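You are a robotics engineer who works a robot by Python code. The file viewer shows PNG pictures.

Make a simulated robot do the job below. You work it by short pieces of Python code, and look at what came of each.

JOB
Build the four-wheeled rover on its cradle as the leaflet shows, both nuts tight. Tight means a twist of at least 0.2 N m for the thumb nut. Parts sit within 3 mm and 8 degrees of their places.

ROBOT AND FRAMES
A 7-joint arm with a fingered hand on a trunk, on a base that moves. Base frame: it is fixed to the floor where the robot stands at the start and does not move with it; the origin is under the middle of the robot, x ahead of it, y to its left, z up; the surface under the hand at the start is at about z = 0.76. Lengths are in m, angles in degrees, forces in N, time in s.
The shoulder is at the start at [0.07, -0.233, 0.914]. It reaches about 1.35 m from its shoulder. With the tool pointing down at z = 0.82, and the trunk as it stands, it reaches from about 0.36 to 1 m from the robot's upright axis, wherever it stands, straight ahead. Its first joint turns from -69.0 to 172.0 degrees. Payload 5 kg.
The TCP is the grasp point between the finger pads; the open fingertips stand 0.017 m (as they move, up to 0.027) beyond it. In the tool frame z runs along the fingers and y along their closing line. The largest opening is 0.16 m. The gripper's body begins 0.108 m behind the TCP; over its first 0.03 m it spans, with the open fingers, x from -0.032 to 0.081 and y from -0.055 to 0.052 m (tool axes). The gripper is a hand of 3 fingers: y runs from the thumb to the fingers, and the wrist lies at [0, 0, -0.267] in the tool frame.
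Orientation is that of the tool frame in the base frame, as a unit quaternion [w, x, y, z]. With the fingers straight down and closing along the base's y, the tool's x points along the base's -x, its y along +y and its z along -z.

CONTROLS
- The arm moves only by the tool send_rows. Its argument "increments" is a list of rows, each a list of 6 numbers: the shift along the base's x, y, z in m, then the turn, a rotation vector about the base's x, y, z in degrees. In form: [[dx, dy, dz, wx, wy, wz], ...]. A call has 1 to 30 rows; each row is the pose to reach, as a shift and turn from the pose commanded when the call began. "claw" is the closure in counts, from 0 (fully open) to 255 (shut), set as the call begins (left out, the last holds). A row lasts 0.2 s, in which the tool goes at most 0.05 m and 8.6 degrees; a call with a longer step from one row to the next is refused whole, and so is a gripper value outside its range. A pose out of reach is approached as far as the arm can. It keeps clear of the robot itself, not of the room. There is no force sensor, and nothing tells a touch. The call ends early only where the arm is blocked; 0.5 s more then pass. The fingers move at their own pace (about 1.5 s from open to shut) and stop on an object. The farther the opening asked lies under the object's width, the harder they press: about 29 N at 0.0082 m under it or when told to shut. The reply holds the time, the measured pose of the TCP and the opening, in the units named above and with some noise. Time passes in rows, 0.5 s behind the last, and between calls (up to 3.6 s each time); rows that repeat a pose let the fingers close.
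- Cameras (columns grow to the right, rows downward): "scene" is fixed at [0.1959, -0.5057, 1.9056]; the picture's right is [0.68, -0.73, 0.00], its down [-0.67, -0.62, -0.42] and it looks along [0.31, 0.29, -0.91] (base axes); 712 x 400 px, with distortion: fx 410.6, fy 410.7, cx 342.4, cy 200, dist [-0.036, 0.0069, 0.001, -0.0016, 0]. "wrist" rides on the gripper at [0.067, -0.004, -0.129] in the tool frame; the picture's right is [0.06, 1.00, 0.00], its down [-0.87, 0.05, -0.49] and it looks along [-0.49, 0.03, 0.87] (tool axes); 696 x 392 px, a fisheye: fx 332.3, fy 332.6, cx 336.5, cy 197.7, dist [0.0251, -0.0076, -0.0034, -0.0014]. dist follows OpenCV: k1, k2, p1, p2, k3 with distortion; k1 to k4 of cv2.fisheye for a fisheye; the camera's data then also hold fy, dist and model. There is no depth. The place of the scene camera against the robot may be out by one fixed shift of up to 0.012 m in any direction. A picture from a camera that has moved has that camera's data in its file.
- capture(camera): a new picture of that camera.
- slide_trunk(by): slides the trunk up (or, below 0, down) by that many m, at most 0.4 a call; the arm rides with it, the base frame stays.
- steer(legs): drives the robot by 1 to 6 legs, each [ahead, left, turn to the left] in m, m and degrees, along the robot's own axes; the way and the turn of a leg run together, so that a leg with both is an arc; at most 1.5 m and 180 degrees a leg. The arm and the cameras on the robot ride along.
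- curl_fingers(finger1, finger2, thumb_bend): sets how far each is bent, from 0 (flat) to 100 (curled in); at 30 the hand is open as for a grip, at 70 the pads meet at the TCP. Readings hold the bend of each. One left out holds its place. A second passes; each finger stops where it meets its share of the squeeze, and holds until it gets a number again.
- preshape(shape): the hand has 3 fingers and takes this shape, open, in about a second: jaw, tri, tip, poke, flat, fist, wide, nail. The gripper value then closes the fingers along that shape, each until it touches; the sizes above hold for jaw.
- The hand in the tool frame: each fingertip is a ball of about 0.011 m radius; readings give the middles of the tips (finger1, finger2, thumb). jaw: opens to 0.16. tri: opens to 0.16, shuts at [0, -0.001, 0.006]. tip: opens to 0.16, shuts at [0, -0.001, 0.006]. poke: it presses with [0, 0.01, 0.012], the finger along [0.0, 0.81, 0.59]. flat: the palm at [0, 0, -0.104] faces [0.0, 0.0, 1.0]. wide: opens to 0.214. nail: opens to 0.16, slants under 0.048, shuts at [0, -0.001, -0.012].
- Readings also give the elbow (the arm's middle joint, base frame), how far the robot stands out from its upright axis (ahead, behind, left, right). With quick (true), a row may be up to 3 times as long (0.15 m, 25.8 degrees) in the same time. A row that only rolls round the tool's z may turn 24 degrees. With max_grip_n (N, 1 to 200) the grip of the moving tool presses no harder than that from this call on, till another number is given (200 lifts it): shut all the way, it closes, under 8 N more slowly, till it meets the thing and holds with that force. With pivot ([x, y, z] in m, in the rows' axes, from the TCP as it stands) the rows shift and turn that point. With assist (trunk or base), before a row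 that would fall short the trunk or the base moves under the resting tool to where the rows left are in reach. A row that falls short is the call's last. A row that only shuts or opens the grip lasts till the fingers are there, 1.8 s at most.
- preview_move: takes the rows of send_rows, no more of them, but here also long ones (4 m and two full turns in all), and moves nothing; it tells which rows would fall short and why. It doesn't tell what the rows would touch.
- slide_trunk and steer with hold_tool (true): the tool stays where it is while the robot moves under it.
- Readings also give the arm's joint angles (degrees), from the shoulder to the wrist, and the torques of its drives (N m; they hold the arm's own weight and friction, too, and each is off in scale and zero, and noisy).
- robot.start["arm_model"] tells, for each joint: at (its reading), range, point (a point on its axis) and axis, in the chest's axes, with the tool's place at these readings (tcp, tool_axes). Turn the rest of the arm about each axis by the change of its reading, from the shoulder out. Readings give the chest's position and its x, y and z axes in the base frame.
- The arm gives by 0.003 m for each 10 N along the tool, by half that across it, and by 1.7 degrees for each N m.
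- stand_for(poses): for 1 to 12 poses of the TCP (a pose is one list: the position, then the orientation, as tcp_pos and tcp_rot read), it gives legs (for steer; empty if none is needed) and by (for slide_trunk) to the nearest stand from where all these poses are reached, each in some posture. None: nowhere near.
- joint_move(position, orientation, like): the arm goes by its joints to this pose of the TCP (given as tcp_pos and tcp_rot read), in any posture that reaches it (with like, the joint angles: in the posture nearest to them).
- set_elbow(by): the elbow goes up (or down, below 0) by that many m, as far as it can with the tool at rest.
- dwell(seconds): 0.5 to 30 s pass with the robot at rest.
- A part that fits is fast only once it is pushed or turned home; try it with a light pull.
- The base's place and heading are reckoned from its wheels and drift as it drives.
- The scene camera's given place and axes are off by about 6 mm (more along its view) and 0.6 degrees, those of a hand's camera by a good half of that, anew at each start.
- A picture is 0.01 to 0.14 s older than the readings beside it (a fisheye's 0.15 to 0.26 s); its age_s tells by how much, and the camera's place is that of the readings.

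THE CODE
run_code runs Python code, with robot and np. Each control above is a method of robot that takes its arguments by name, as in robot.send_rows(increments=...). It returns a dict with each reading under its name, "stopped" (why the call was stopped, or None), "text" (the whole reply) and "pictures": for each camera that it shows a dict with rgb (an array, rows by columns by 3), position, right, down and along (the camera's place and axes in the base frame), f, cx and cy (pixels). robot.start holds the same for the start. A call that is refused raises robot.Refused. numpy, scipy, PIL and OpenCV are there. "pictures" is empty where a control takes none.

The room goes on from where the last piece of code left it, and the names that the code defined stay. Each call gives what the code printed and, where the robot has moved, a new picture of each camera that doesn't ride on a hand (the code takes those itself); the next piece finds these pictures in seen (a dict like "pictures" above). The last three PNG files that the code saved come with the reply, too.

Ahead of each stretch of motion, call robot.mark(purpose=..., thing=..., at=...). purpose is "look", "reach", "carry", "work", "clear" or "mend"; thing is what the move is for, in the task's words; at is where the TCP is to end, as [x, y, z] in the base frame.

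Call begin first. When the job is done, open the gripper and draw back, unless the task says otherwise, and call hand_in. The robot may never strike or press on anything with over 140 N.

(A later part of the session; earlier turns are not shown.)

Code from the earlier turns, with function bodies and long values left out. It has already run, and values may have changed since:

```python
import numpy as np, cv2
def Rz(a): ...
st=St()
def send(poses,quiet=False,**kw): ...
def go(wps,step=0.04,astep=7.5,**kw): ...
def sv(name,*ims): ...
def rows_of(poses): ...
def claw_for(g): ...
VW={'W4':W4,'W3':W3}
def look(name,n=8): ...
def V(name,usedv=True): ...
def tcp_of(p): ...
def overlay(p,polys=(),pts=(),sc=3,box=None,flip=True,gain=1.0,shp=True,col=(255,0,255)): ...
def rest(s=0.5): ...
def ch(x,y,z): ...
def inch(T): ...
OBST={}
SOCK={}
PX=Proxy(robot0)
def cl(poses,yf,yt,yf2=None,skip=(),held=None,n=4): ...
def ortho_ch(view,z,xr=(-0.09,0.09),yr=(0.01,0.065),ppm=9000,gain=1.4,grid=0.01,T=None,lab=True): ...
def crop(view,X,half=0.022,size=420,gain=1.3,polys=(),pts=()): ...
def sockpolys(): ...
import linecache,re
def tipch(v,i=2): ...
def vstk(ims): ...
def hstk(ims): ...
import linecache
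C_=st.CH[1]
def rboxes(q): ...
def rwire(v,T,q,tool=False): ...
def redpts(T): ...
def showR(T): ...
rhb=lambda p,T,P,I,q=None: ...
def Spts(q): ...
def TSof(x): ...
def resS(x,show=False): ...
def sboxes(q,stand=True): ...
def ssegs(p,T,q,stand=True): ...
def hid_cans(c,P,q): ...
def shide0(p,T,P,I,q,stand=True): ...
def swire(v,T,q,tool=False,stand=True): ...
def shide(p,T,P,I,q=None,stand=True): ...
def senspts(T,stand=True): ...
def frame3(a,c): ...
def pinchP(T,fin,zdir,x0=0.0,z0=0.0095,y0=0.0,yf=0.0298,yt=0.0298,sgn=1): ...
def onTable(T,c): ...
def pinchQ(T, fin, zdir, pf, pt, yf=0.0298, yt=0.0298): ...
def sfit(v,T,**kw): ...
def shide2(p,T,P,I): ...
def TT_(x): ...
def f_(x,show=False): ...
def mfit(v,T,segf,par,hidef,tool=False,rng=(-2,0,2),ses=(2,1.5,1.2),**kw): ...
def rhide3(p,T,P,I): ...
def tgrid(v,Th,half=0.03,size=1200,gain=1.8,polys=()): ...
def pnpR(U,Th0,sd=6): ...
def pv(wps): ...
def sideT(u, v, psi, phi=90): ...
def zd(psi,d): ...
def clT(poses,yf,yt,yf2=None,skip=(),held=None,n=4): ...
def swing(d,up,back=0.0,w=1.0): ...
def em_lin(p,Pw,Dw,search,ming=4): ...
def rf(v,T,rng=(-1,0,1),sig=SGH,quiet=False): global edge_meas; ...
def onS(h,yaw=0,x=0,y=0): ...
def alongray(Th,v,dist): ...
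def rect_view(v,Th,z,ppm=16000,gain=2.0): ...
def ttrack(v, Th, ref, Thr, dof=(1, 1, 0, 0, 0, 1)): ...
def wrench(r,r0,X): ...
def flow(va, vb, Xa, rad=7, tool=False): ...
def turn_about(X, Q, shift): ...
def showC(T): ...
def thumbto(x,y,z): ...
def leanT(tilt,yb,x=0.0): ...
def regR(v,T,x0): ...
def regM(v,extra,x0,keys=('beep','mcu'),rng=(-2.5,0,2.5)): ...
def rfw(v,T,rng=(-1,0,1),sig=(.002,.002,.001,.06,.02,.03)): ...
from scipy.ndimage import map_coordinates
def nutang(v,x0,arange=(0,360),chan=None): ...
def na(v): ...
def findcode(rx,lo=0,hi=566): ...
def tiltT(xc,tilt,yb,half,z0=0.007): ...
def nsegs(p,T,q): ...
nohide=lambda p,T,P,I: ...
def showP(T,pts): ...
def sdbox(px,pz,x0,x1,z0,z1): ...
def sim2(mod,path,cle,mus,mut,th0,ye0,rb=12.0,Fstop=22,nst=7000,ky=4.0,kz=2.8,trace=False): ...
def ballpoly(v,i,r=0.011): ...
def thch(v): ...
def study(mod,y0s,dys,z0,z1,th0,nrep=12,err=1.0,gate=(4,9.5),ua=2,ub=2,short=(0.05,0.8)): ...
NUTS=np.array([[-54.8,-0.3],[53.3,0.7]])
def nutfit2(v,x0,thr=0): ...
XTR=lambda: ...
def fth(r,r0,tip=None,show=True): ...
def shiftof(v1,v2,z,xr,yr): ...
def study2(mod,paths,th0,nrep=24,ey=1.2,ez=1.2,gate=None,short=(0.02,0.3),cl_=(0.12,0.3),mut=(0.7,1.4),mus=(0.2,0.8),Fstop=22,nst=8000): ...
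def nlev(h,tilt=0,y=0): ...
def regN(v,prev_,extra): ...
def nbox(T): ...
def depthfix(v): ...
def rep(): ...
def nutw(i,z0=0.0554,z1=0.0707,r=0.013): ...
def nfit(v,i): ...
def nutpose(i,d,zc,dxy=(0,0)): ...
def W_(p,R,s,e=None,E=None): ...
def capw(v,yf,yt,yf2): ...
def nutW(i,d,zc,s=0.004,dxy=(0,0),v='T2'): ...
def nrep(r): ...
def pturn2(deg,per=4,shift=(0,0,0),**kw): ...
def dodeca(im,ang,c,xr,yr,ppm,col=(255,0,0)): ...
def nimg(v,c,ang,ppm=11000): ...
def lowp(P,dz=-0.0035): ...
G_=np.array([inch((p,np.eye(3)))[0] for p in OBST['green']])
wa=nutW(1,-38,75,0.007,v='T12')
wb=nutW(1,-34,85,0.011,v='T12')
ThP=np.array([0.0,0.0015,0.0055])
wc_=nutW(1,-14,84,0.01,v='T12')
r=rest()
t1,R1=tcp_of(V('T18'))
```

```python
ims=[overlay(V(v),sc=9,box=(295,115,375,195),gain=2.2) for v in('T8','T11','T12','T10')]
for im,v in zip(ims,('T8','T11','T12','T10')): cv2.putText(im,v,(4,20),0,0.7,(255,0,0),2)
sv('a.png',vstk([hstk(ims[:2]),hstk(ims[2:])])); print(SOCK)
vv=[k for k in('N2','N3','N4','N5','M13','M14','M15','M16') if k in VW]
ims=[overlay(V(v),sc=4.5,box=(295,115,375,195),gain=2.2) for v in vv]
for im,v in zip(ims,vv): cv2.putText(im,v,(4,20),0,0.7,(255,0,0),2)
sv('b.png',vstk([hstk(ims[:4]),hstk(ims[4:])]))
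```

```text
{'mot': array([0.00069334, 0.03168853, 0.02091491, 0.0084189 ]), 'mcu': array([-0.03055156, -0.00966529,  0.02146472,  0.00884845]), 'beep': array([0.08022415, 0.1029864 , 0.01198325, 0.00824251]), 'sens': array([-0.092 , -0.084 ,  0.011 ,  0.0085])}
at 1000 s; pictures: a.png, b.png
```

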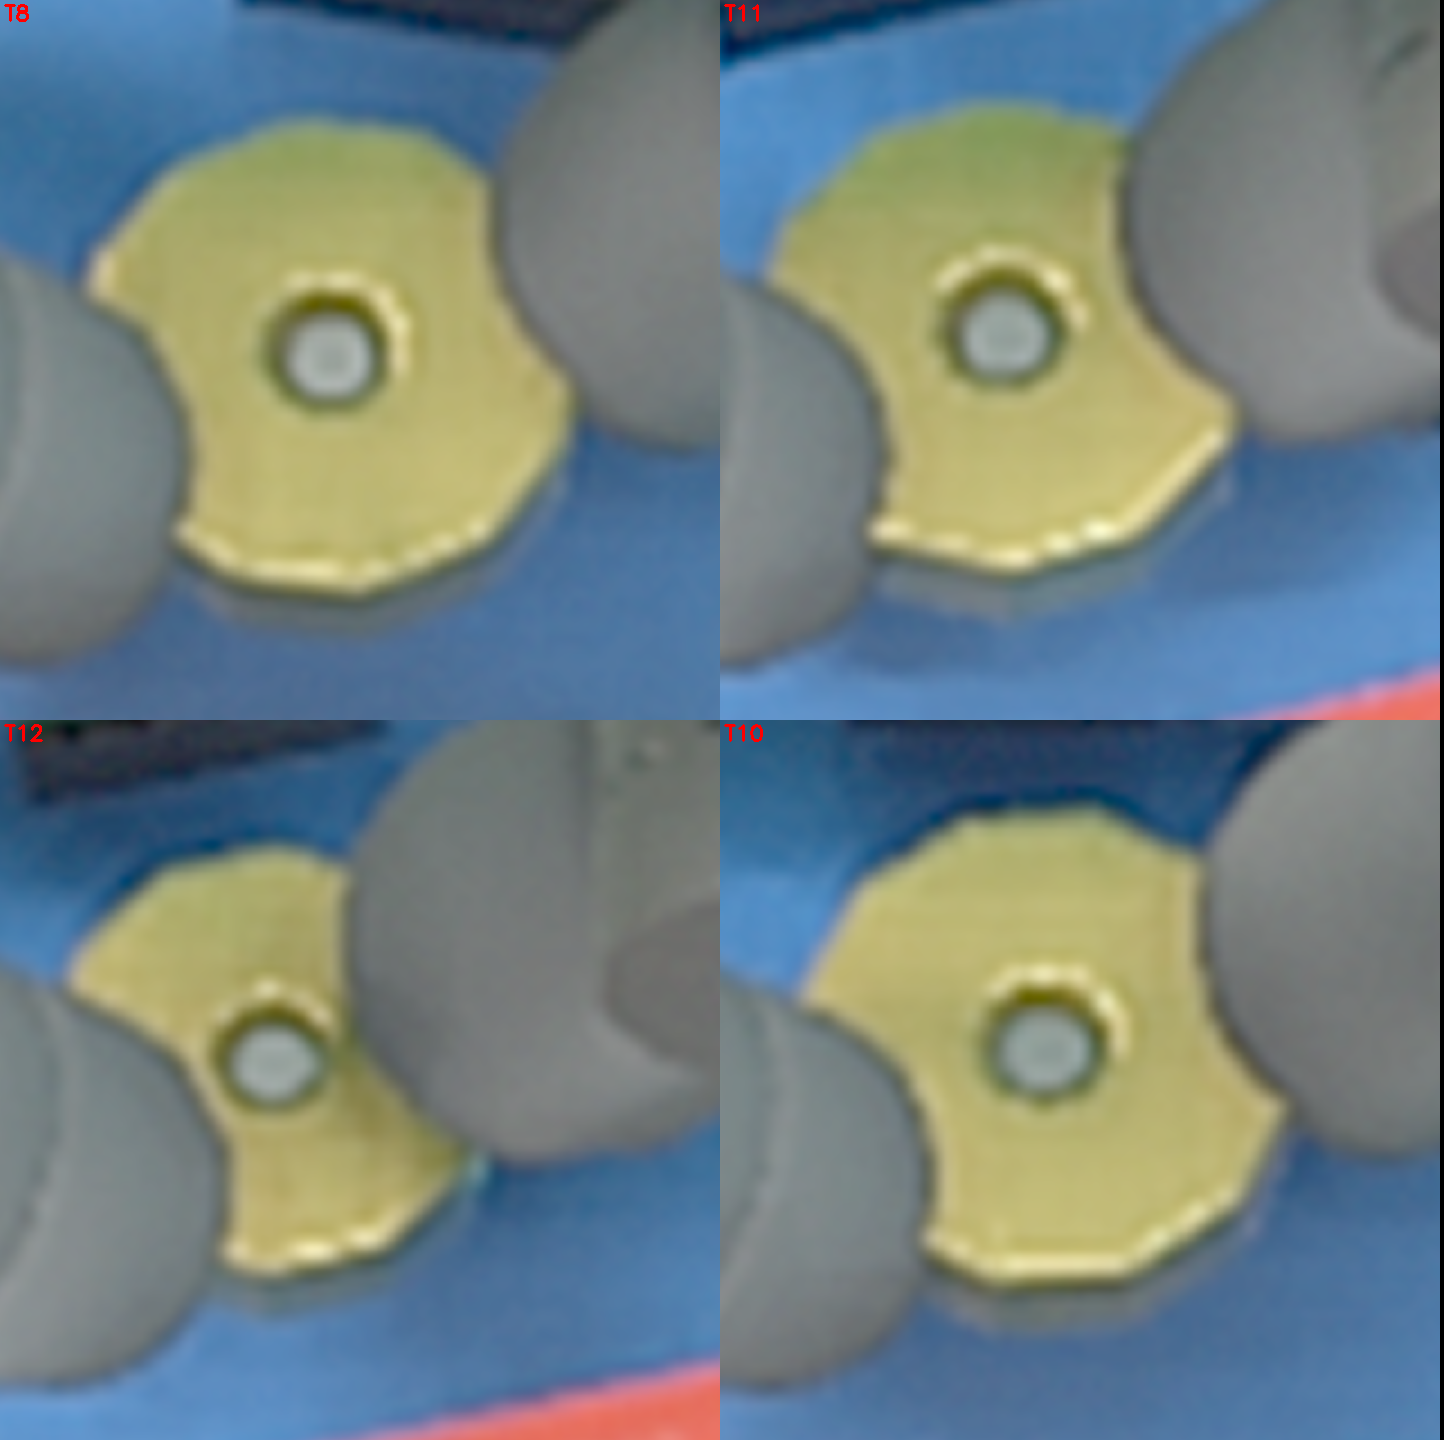

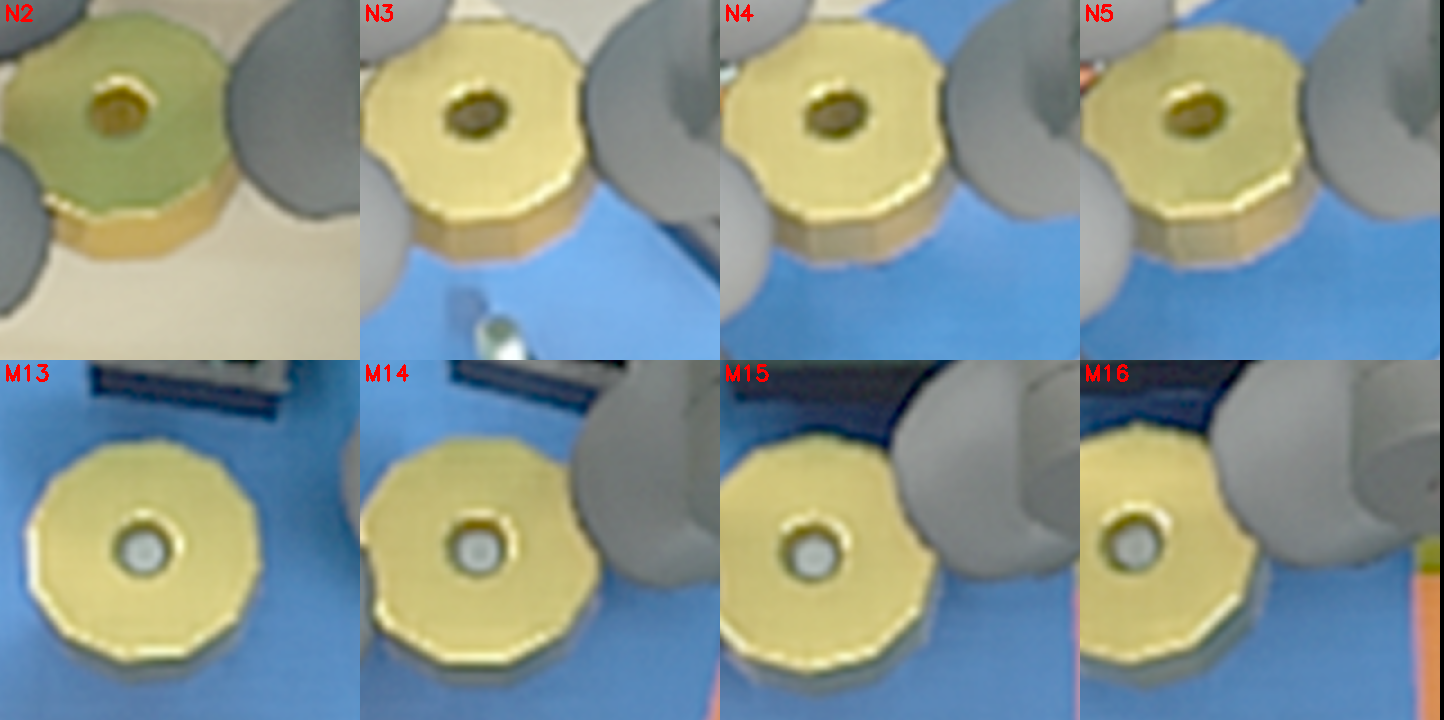

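```python
def circfit(v,u0,r0px):
    p=V(v); g=p['rgb'].astype(float); g=g[...,1]*0.5+g[...,0]*0.5-g[...,2]*0.9
    A=np.radians(np.arange(0,360,3.)); rr=np.arange(0.7*r0px,1.25*r0px,0.1)
    s=map_coordinates(g,[u0[1]+np.sin(A)[:,None]*rr,u0[0]+np.cos(A)[:,None]*rr],order=3); d=-np.gradient(s,axis=1); k=d.argmax(1)
    return np.c_[u0[0]+np.cos(A)*rr[k],u0[1]+np.sin(A)*rr[k]]
for v in('M13','M14','N2','N3','N18','M31','M33','T2','T8','T11'):
    p=V(v); t,Rv_=tcp_of(p); print(v,VW[v]['rd']['clock'],'tcp',inch((t,Rv_)),'cam',inch((p['position'],np.eye(3)))[0],'cam in tool',np.round(Rv_.T@(p['position']-t)*1000,1),p['rgb'].shape,round(p['f'],1))
def nutT(v,X):
    t,Rv_=tcp_of(V(v)); A=np.radians(np.arange(0,361,10)); return np.array([t+Rv_@(np.array(X)/1000+[0.0127*np.cos(a),0.0127*np.sin(a),0]) for a in A])
ims=[overlay(V(v),[nutT(v,X)],sc=4.5,box=(280,105,380,195),gain=2.2) for v,X in(('N3',(0,2.5,5)),('N2',(0,2.5,5)),('M31',(0,2.5,4)),('T8',(7.5,-2,4)),('M14',(7.5,4,4)),('N18',(0,1,5.5)))]
sv('a.png',vstk([hstk(ims[:3]),hstk(ims[3:])]))
```

```text
M13 382.0 tcp (array([60.5,  0.2, 85. ]), array([ 1.7971e+02, -1.6000e-01, -1.7374e+02])) cam [ -5.7 -15.1 221.1] cam in tool [  67.8   -7.3 -136. ] (392, 696, 3) 332.3
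M14 384.2 tcp (array([63.7, -0.6, 77.8]), array([-1.7961e+02,  4.0000e-02, -1.6763e+02])) cam [ -1.3 -21.4 213.8] cam in tool [  67.8   -7.3 -136. ] (392, 696, 3) 332.3
N2 445.9 tcp (array([419.1, 234.1,  24.8]), array([ 177.05,    7.9 , -178.59])) cam [333.7 217.7 149.7] cam in tool [  67.8   -7.3 -136. ] (392, 696, 3) 332.3
N3 452.9 tcp (array([-59.2,  -0.3, 117.2]), array([175.97,   8.85,  47.15])) cam [-11.9  75.6 240.3] cam in tool [  67.8   -7.3 -136. ] (392, 696, 3) 332.3
N18 509.2 tcp (array([-53.9,   0.2,  76.5]), array([ 1.7975e+02,  1.3000e-01, -9.9200e+00])) cam [ 14.6  -3.8 212.3] cam in tool [  67.8   -7.3 -136. ] (392, 696, 3) 332.3
M31 425.6 tcp (array([55. , -4.5, 74.5]), array([-179.92,   -0.31,  177.51])) cam [-12.4  -8.7 210.9] cam in tool [  67.8   -7.3 -136. ] (392, 696, 3) 332.3
M33 428.5 tcp (array([56.2, -2.5, 76.8]), array([ 1.797e+02, -7.000e-02,  1.791e+02])) cam [-11.5  -9.4 212.8] cam in tool [  67.8   -7.3 -136. ] (392, 696, 3) 332.3
T2 966.4 tcp (array([52.9, -1.2, 77.4]), array([ 1.7984e+02, -8.0000e-02,  1.6870e+02])) cam [-15.    4.5 213.4] cam in tool [  67.8   -7.3 -136. ] (392, 696, 3) 332.3
T8 983.1 tcp (array([60.9,  3.7, 75.1]), array([-1.7997e+02, -1.1000e-01, -1.7222e+02])) cam [ -5.  -12.6 211.2] cam in tool [  67.8   -7.3 -136. ] (392, 696, 3) 332.3
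T11 987.5 tcp (array([59.9, -1.8, 74.7]), array([1.7979e+02, 3.0000e-02, 1.6205e+02])) cam [ -7.1  11.7 210.7] cam in tool [  67.8   -7.3 -136. ] (392, 696, 3) 332.3
at 1000 s; pictures: a.png
```

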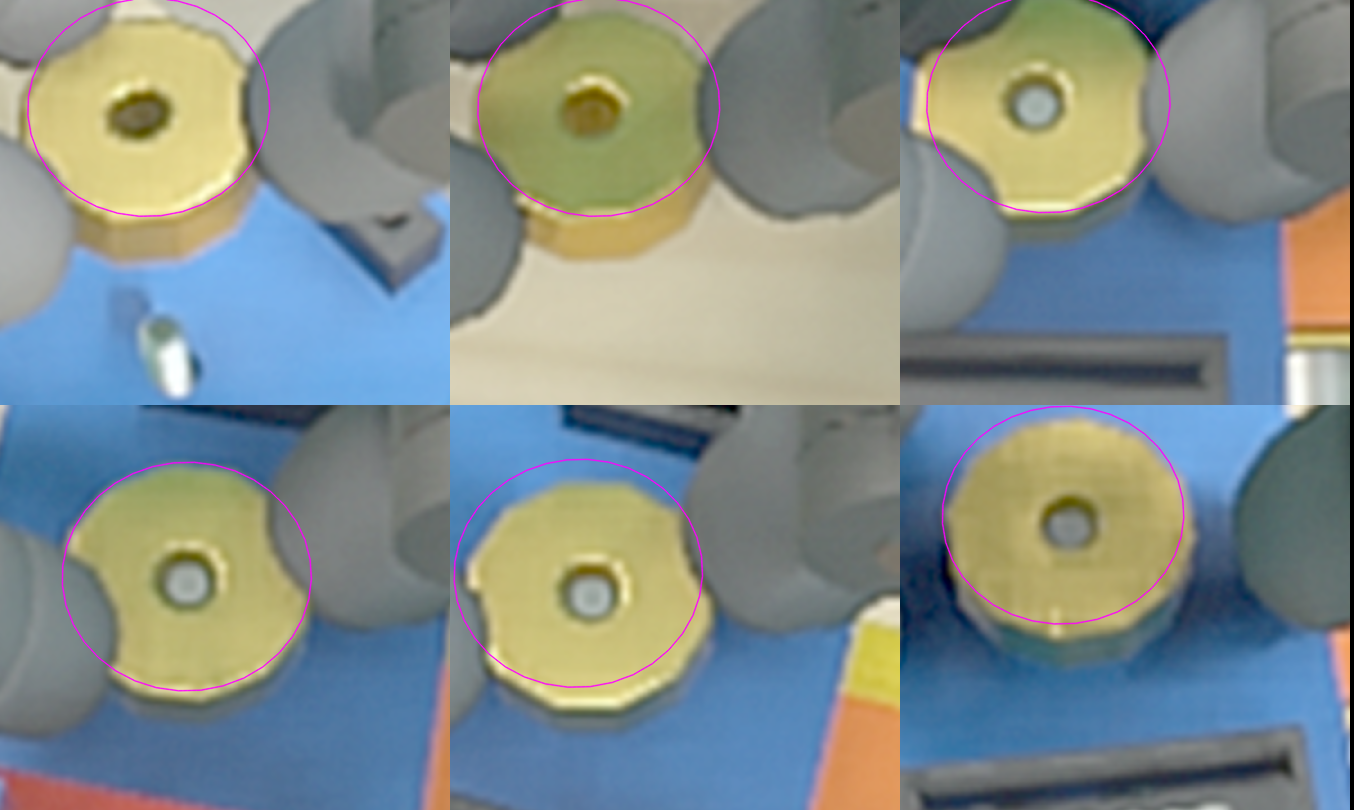

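```python
ThP=np.array([0.0,0.0015,0.0055])
t18,R18=tcp_of(V('T18')); e18=t18-VW['T18']['cmd_p']; E18=R18@VW['T18']['cmd_R'].T
def pathpose(s):
    x=53.3+(-54.8-53.3)*s; d=-14+184*s; z=84.2+(90-84.2)*s+13*np.sin(np.pi*min(1,max(0,s)))**0.5
    R_=C_@Rz(d)@np.diag([-1.,1,-1]); return ch(x/1000,0,z/1000)-R_@ThP,R_
P_=[pathpose(s) for s in np.linspace(0,1,24)[1:]]
print(cl(lowp(P_),0.028,0.0285,n=4))
Pc=[(p-e18,E18.T@R) for p,R in P_]
rr_=robot.preview_move(increments=rows_of(Pc)); print(rr_['text'][:300])
a=nutpose(0,170,70.8); print(cl(lowp([a]),0.027,0.028,n=4), cl(lowp([nutpose(0,170,72)]),0.015,0.015,skip=('nutN','studs'),n=3))
for d in(170,150,130,110,100): print(d,cl(lowp([nutpose(0,d,75)]),0.014,0.010,skip=('nutN','studs'),n=3))
```

```text
[('red', 0.6, 'f1tip'), ('nano', 9.3, 'thtip'), ('nutF', 10.6, 'f2tip'), ('sock', 12.2, 'f1tip')]
every row is in reach
fingertips at the last pose, as now bent (base frame): [[0.32, -0.074, 0.892], [0.29, -0.075, 0.892], [0.304, -0.024, 0.893]]
[('pcb', 0.6, 'thtip'), ('nutN', 5.0, 'thtip'), ('sock', 5.1, 'f1tip'), ('nano', 6.7, 'f1tip')] [('pcb', 1.8, 'thtip'), ('sock', 1.9, 'f1tip'), ('nano', 3.3, 'f1tip')]
170 [('sock', 3.0, 'f1tip'), ('nano', 3.2, 'f1tip'), ('pcb', 4.8, 'f2tip')]
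150 [('sock', 1.6, 'f2tip'), ('pcb', 4.8, 'thtip'), ('spN', 8.6, 'thtip')]
130 [('sock', 1.6, 'f2tip'), ('pcb', 4.8, 'f1tip'), ('nano', 5.2, 'thtip')]
110 [('nano', 3.0, 'thtip'), ('sock', 3.1, 'f2tip'), ('pcb', 4.8, 'f2tip')]
100 [('nano', 2.5, 'thtip'), ('sock', 3.6, 'thtip'), ('pcb', 4.8, 'thtip')]
at 1000 s; pictures: scene
```

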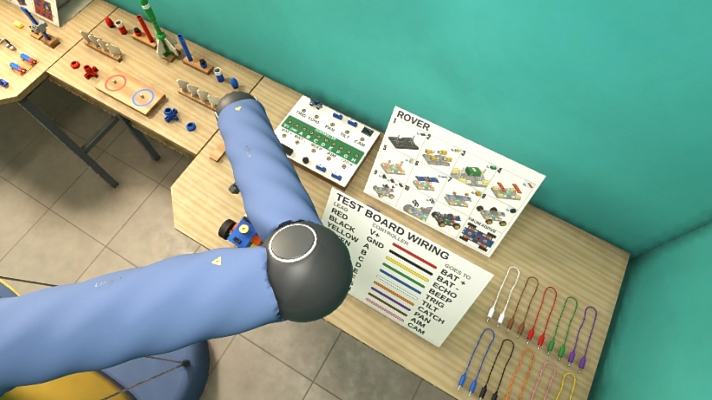

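```python
def pathpose(s):
    x=53.3+(-54.8-53.3)*s; d=-14+184*s; z=np.interp(s,[0,0.15,0.75,1],[96,101,101,88])
    R_=C_@Rz(d)@np.diag([-1.,1,-1]); return ch(x/1000,0,z/1000)-R_@ThP,R_
P_=[pathpose(0)]+[pathpose(s) for s in np.linspace(0,1,24)[1:]]
c_=cl(lowp(P_),0.028,0.0285,n=4); print(c_)
if c_[0][1]>3:
    PX.mark(purpose='reach',thing='front thumb nut, rim grip',at=nutpose(0,170,70.8)[0].tolist())
    send([(p-e18,E18.T@R) for p,R in P_],claw=claw_for(0.034),quiet=True); r=rest(); rfree=r; print(r['fingertips'],r['joint torques'],r['joint angles'])
    look('U1',n=16); st.rx['U0']=st.rx['T18'].copy(); regN('U1','U0',XTR()); t1,R1=tcp_of(V('U1')); print(inch((t1+R1@ThP,R1)))
    sv('a.png',overlay(V('U1'),nutw(0,0.0707)+sockpolys(),sc=2.2,gain=1.6))
```

```text
[('nano', 6.7, 'thtip'), ('red', 7.3, 'f1tip'), ('nutN', 11.1, 'f2tip'), ('green', 12.8, 'f2tip')]
[[0.0151, 0.0269, 0.0063], [-0.0148, 0.0273, 0.0068], [-0.0006, -0.0287, 0.0049]] [33.88, -10.0, 17.54, 3.66, -0.31, -0.49, 0.63] [105.1, 56.3, -125.9, 126.1, -66.7, -6.1, -102.5]
 reg U1 [-4.9 -0.2 -2.1] 0.99 [([-54.8, -0.3], 0.6, 180), None]
(array([-55. ,  -1.5,  86.1]), array([ 1.7991e+02, -1.3000e-01, -1.0270e+01]))
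at 1006 s; pictures: scene, a.png
```

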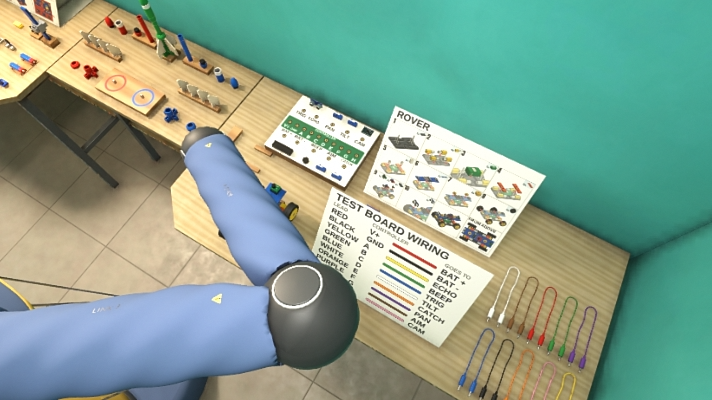

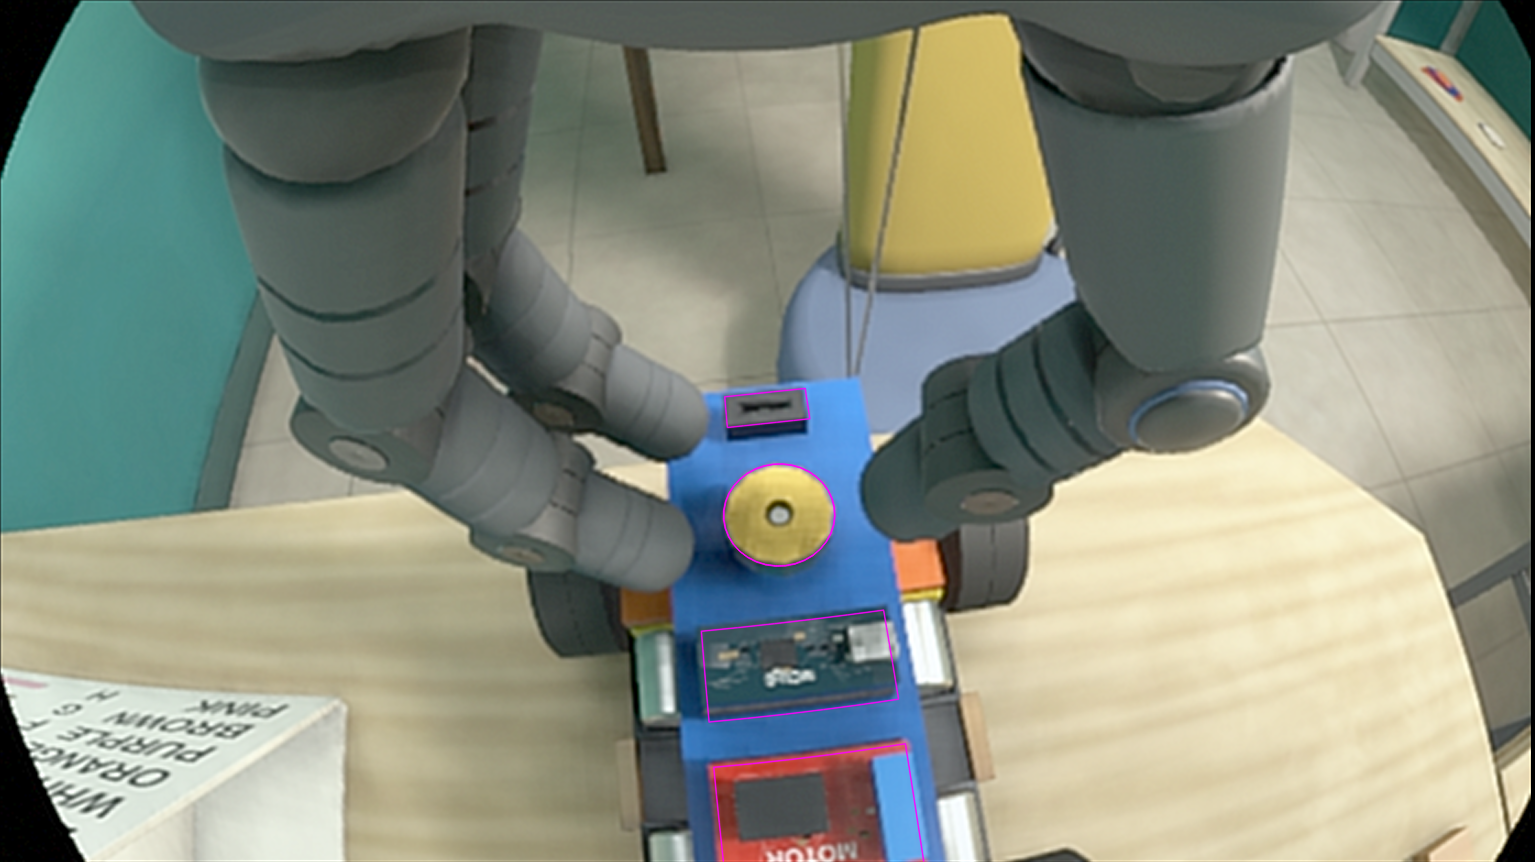

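```python
sv('a.png',hstk([nimg(v,NUTS[0],18) for v in('R81','T16','T17','U1')]))
for v in('R80','R81','U1','T15','T16','T17','T5','T3','T11'): print(v,nfit(v,0))
sv('b.png',hstk([crop(v,ch(-0.0548,0,0.068),0.018,700,gain=1.6) for v in('N18','U1')]))
```

```text
R80 ([-54.6, -0.4], 12.42, 18.0, 180)
R81 ([-54.6, -0.4], 12.39, 18.4, 157)
U1 ([-54.8, -0.3], 12.47, 0.5, 180)
T15 None
T16 ([-54.5, 0.6], 12.67, 0.1, 40)
T17 ([-54.5, 0.5], 12.67, 0.4, 40)
T5 None
T3 None
T11 None
at 1006 s; pictures: a.png, b.png
```

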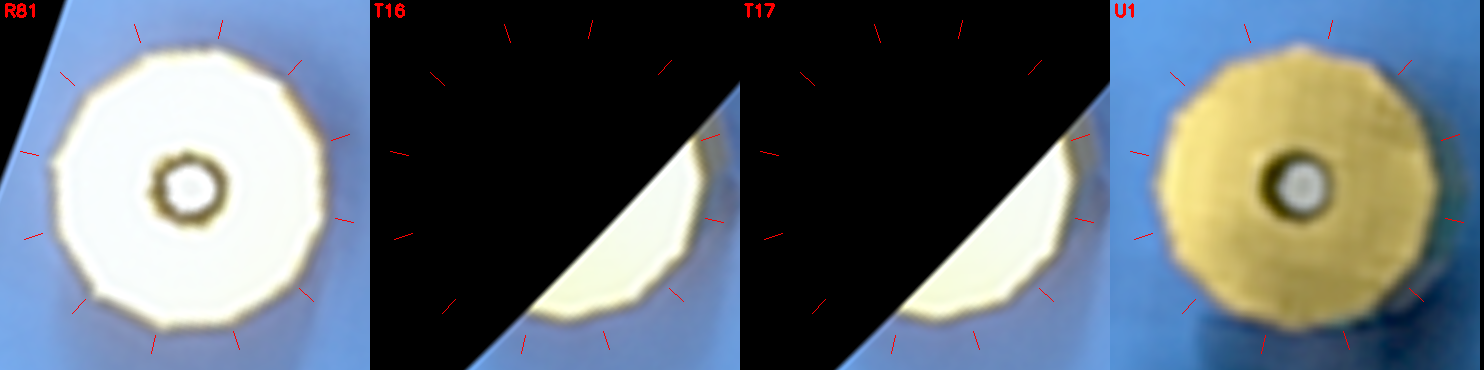

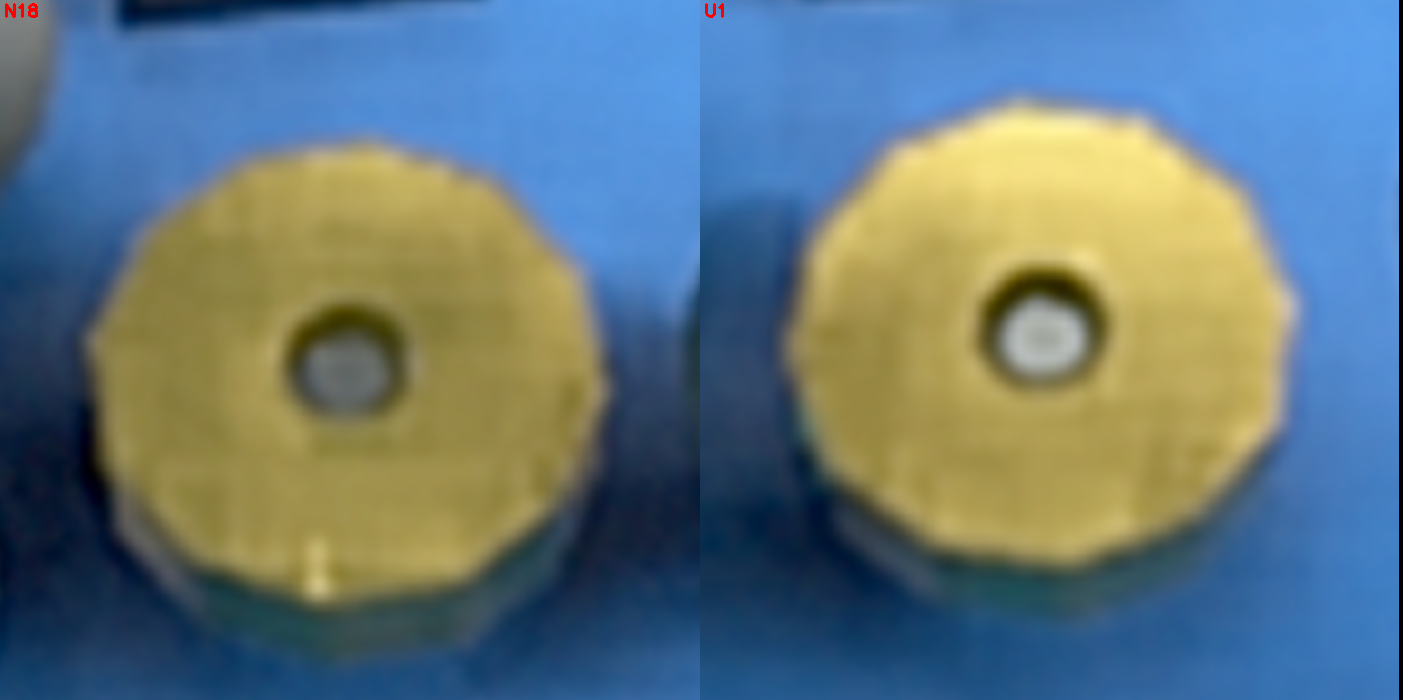

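```python
r=go([nutW(0,170,77,0.01,v='U1'),nutW(0,170,70.8,0.0032,v='U1')],quiet=True); r=rest(); F_=nrep(r); rfree=r
look('U2',n=8); regN('U2','U1',XTR()); t1,R1=tcp_of(V('U2')); print(inch((t1+R1@ThP,R1)))
if abs(F_[2])<3:
    PX.mark(purpose='work',thing='tighten the front thumb nut',at=st.p.tolist())
    X_=inch((t1+R1@ThP,R1))[0]; q=st.p+C_@np.r_[NUTS[0]-X_[:2],0]/1000
    r=send([(q,st.R.copy())]*3,claw=claw_for(0.010),quiet=True); F_=nrep(r); print(r['finger_gap'],r['bend'])
    r=rest(); F_=nrep(r); print(r['finger_gap'],r['bend'])
    look('U3',n=8); regN('U3','U2',XTR()); t1,R1=tcp_of(V('U3')); print(inch((t1+R1@ThP,R1))); [tipch('U3',i) for i in range(3)]
    sv('a.png',hstk([crop(v,t1+R1@[0,0,0.005],0.04,750,gain=1.8) for v in('U2','U3')]))
    sv('b.png',hstk([nimg(v,NUTS[0],0.5) for v in('U2','U3')]))
```

```text
F [-0.2 -0.1  0.9] tw -0.01 J7 -103.4 [[27.0, 6.0], [27.0, 7.0], [-29.0, 5.0]] [ -1.2   1.4 -15.2]
 reg U2 [-4.8 -0.7 -1.9] 1.0 [([-54.8, -0.3], 29.4, 180), None]
(array([-55.7,   0.1,  70.5]), array([-1.7999e+02, -9.0000e-02, -9.8400e+00]))
 F [-0.9 -0.3 -8.3] tw 0.0 J7 -103.6 [[12.0, 3.0], [15.0, 4.0], [-10.0, -0.0]] [-0.3 -0.2  3.1]
0.0158 [70.0, 69.0, 68.0]
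 F [-0.7  0.8 -9.6] tw 0.02 J7 -103.6 [[12.0, 4.0], [13.0, 5.0], [-10.0, 0.0]] [ 1.8 -0.1  4. ]
0.0131 [70.0, 69.0, 68.0]
 reg U3 [-4.4 -0.9 -2. ] 0.85 [None, None]
(array([-52.7,   0.3,  73.8]), array([-179.86,   -0.18,   -9.97]))
  tip 0 in chassis [-39.7 -12.1  75.5] [0.015, 0.0115, 0.0039]
  tip 1 in chassis [-68.9  -8.7  74.2] [-0.0144, 0.0132, 0.0051]
  tip 2 in chassis [-51.   11.7  79.3] [-0.0003, -0.01, 0.0001]
at 1009 s; pictures: scene, a.png, b.png
```

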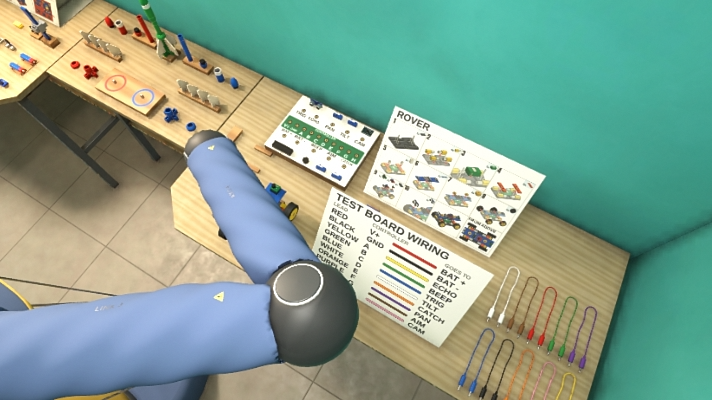

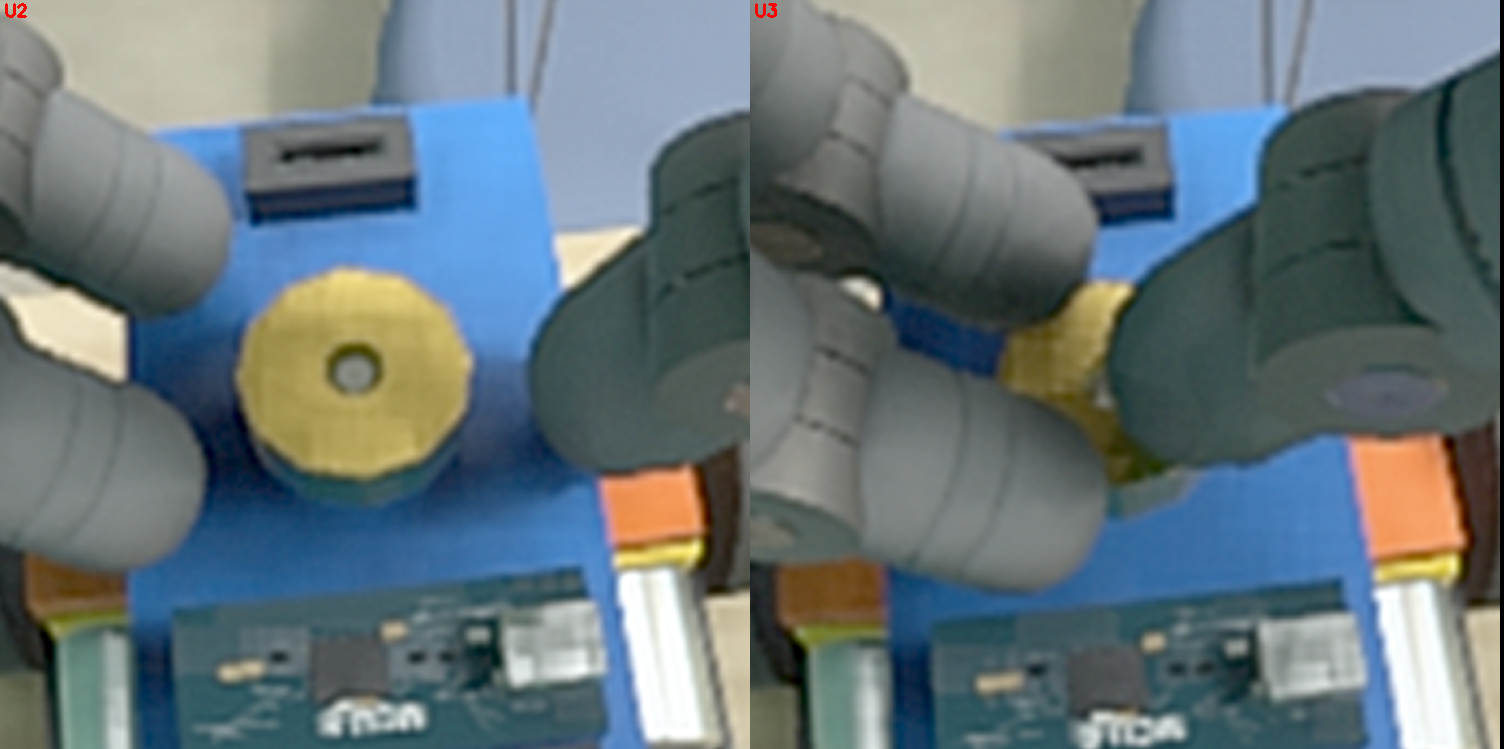

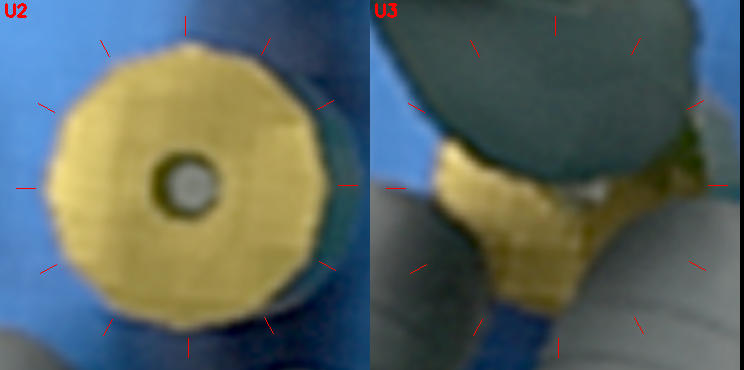

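```python
r=go([(st.p+C_@[-0.0005,0,-0.007],None,0.0035)],quiet=True); F_=nrep(r)
vs=['U3']
for k in range(4):
    r=pturn2(-12,4); F_=nrep(r); v='U%d'%(4+k); look(v,n=6); regN(v,vs[-1],XTR()); vs.append(v)
    t1,R1=tcp_of(V(v)); zz=inch((t1+R1@ThP,R1))[0]; print('   ',zz,r['finger_gap'])
    if np.hypot(F_[0],F_[1])>14 or zz[2]<72 or r['joint torques'][6]>1.2: break
[tipch(v,i) for i in range(3)]
ims=[nimg(v_,NUTS[0],0.5,ppm=11000) for v_ in vs[1:]]
sv('a.png',hstk(ims))
sv('b.png',crop(v,t1+R1@[0,0,0.005],0.06,900,gain=2.0))
```

```text
F [  0.   -0.6 -26.3] tw -0.07 J7 -103.9 [[12.0, 4.0], [16.0, 5.0], [-10.0, 0.0]] [ 1.3 -0.9  2.6]
 F [  0.6   0.2 -26.1] tw 0.22 J7 -92.7 [[11.0, 3.0], [17.0, 5.0], [-9.0, 0.0]] [ 2.6 -0.7  3.6]
 reg U4 [-3.6  1.4 -1.1] 1.35 [None, None]
    [-51.1   2.4  76.6] 0.0144
 F [ -0.3  -1.2 -26.5] tw 0.24 J7 -81.2 [[11.0, 3.0], [17.0, 6.0], [-9.0, 0.0]] [ 3.2 -1.5  2.9]
 reg U5 [-2.9  1.4  0.4] 2.1 [None, None]
    [-50.9   1.1  76.5] 0.0145
 F [ -4.2  -0.6 -29. ] tw 0.37 J7 -69.3 [[10.0, 5.0], [18.0, 4.0], [-9.0, 0.0]] [ 3.8 -2.   2.9]
 reg U6 [-3.6  0.6 -1.7] 2.52 [None, ([53.3, 0.7], 17.5, 99)]
    [-50.6   0.3  73.9] 0.0152
 F [ -5.7   2.  -24.5] tw 0.29 J7 -57.0 [[8.0, 3.0], [18.0, 6.0], [-9.0, 0.0]] [ 3.2 -2.8  2.3]
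 reg U7 [-2.5  1.9 -1.5] 2.1 [None, ([53.3, 0.7], 17.1, 180)]
    [-50.7  -0.7  74.6] 0.0141
  tip 0 in chassis [-47.5 -17.3  76.9] [0.0156, 0.0079, 0.0031]
  tip 1 in chassis [-72.4   2.7  74.1] [-0.0148, 0.0178, 0.0057]
  tip 2 in chassis [-41.6   5.2  80.1] [0.0001, -0.0094, 0.0002]
at 1014 s; pictures: scene, a.png, b.png
```

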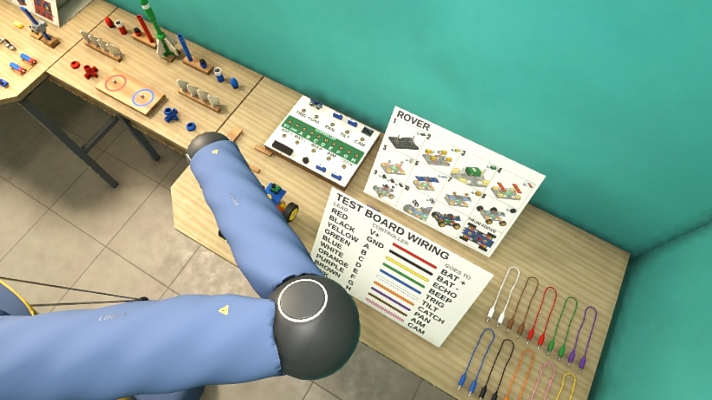

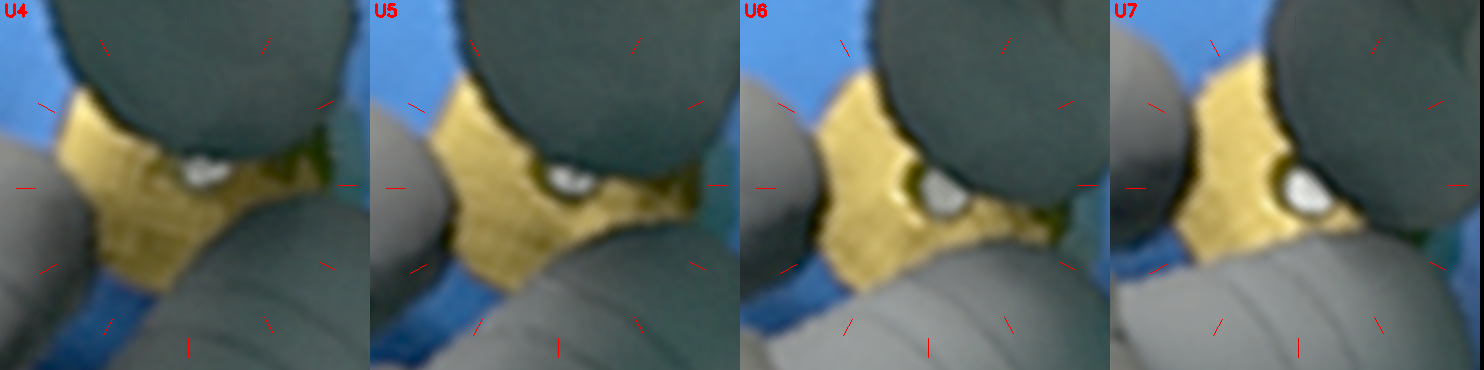

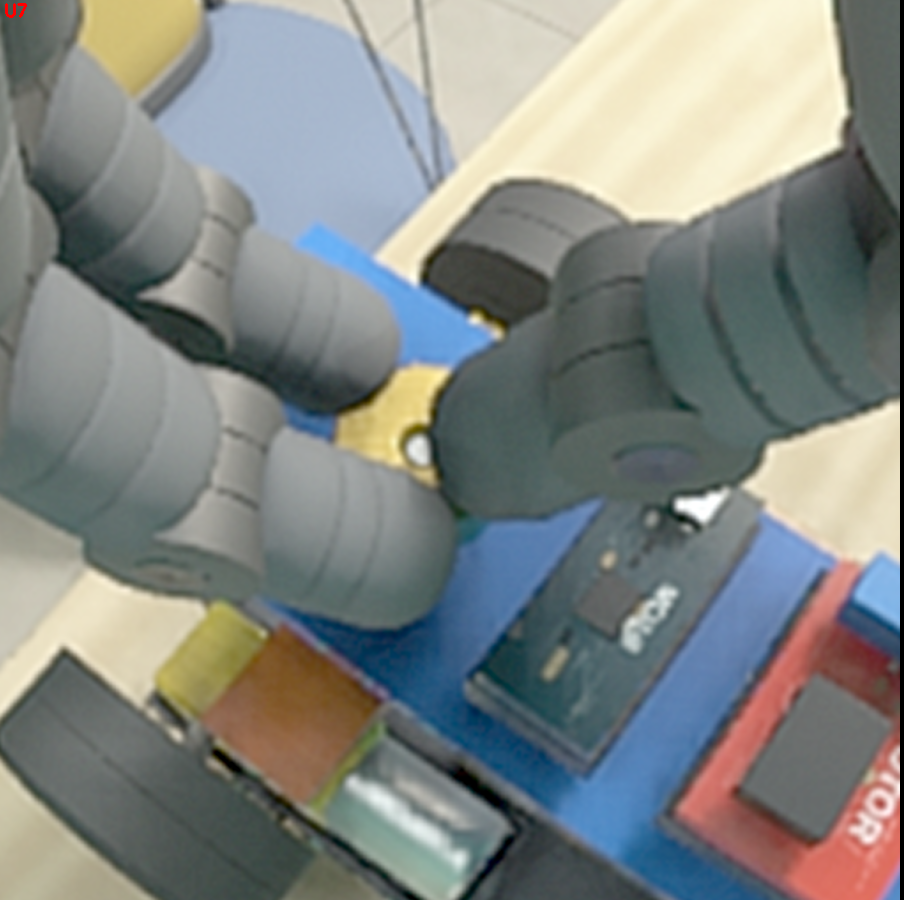

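```python
def toolortho(v,ppm=17000,half=0.0145,gain=1.6):
    p=V(v); t,Rv_=tcp_of(p); d=np.degrees(np.arctan2((C_.T@Rv_)[1,1],(C_.T@Rv_)[0,1]))-90
    # centre on the bore
    return d
ims=[overlay(V(v),sc=8,box=(300,110,360,170),gain=1.8) for v in('U3','U4','U5','U6','U7')]
for im,v in zip(ims,('U3','U4','U5','U6','U7')): cv2.putText(im,v,(4,20),0,0.7,(255,0,0),2)
ims2=[overlay(V(v),sc=8,box=(300,110,360,170),gain=1.8) for v in('N20','N21','N22','M35','M36','M37')]
for im,v in zip(ims2,('N20','N21','N22','M35','M36','M37')): cv2.putText(im,v,(4,20),0,0.7,(255,0,0),2)
sv('a.png',vstk([hstk(ims[:3]),hstk(ims[3:]+[ims[4]*0])])); sv('b.png',vstk([hstk(ims2[:3]),hstk(ims2[3:])]))
```

```text
at 1014 s; pictures: a.png, b.png
```

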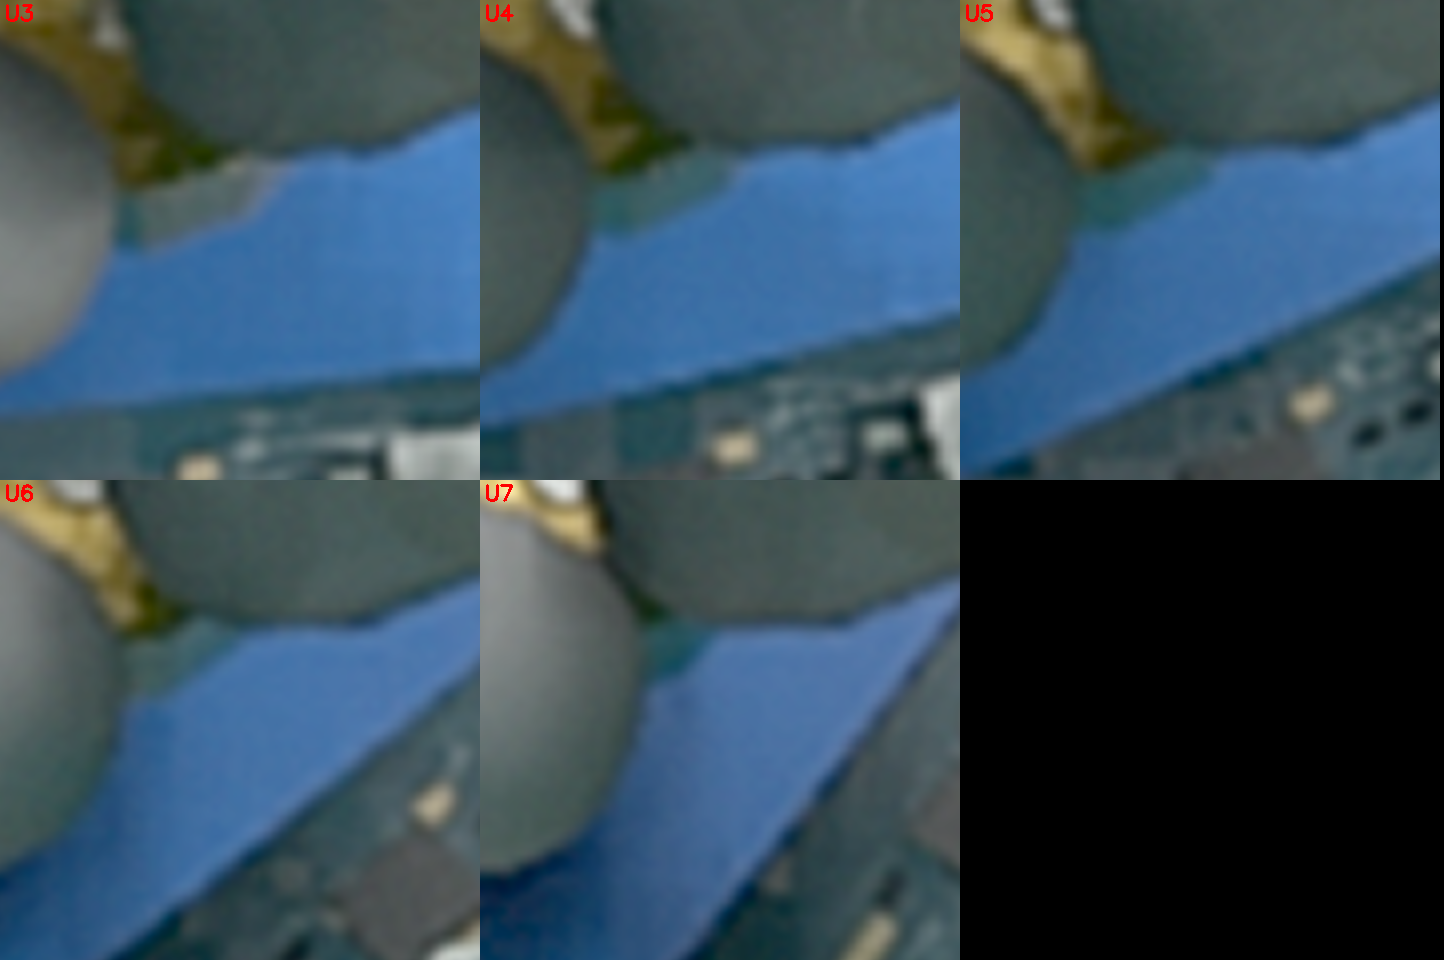

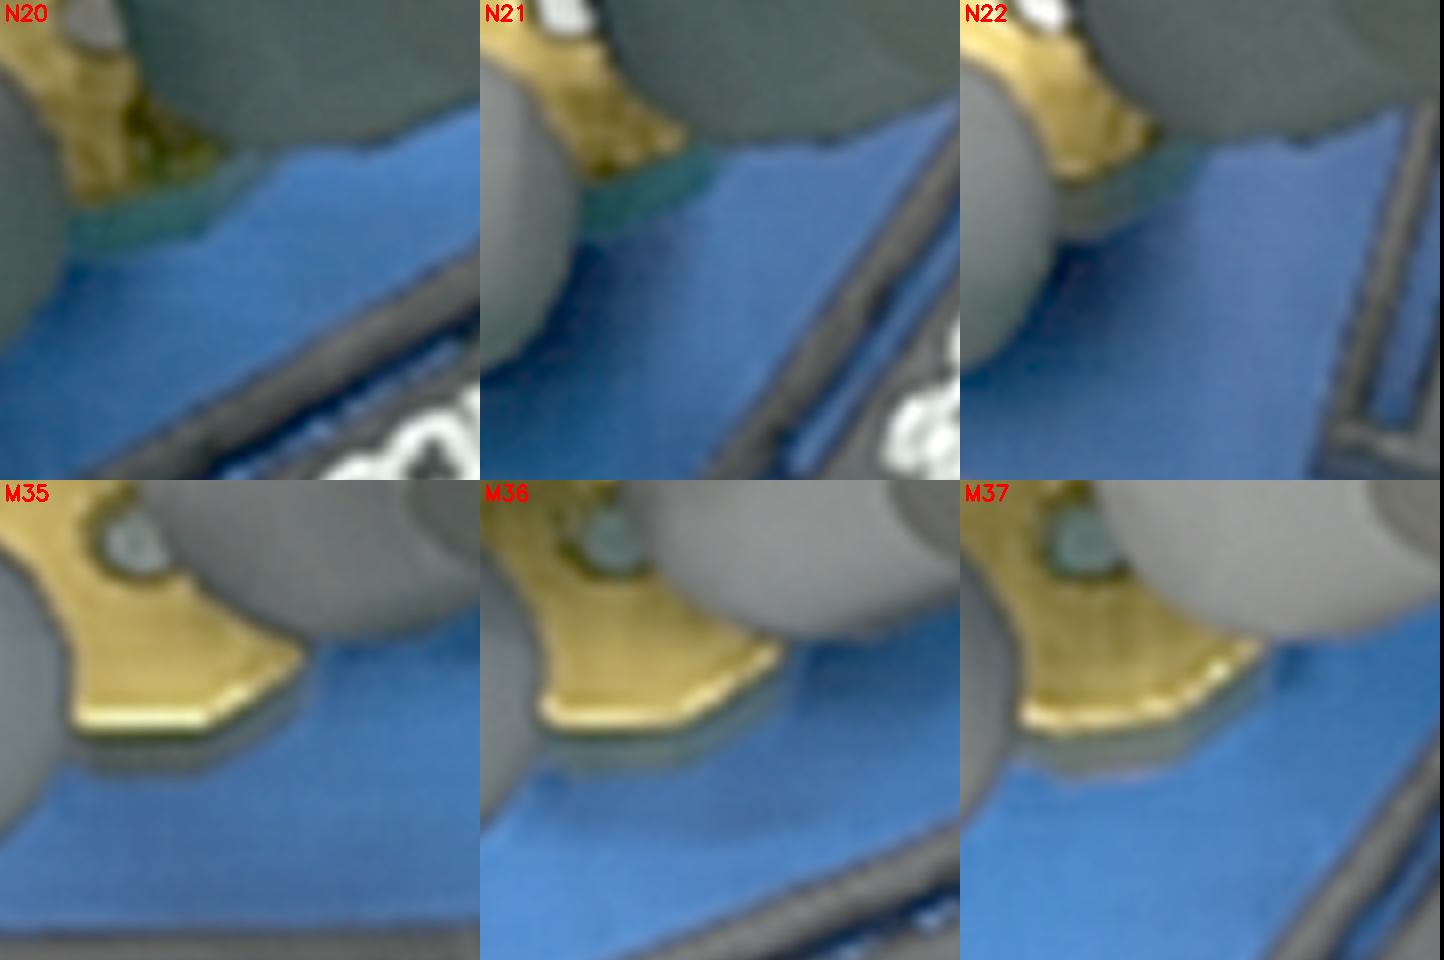

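```python
def toolortho(v,c,ppm=16000,half=0.0155,gain=1.5,z=0.0707):
    p=V(v); t,Rv_=tcp_of(p); M=C_.T@Rv_; d=np.degrees(np.arctan2(M[1,1],M[0,1]))-90
    T=(ch(c[0]/1000,c[1]/1000,0),C_@Rz(d)); im=ortho_ch(v,z,(-half,half),(-half,half),ppm=ppm,gain=gain,grid=0.5,T=T)
    cv2.putText(im,'%.1f'%d,(60,16),0,0.55,(255,0,0),2); return im[:490,:490]
ims=[toolortho(v,NUTS[0]+[1,0.5]) for v in('U2','U3','U4','U5','U6','U7')]
sv('a.png',vstk([hstk(ims[:3]),hstk(ims[3:])]))
```

```text
at 1014 s; pictures: a.png
```

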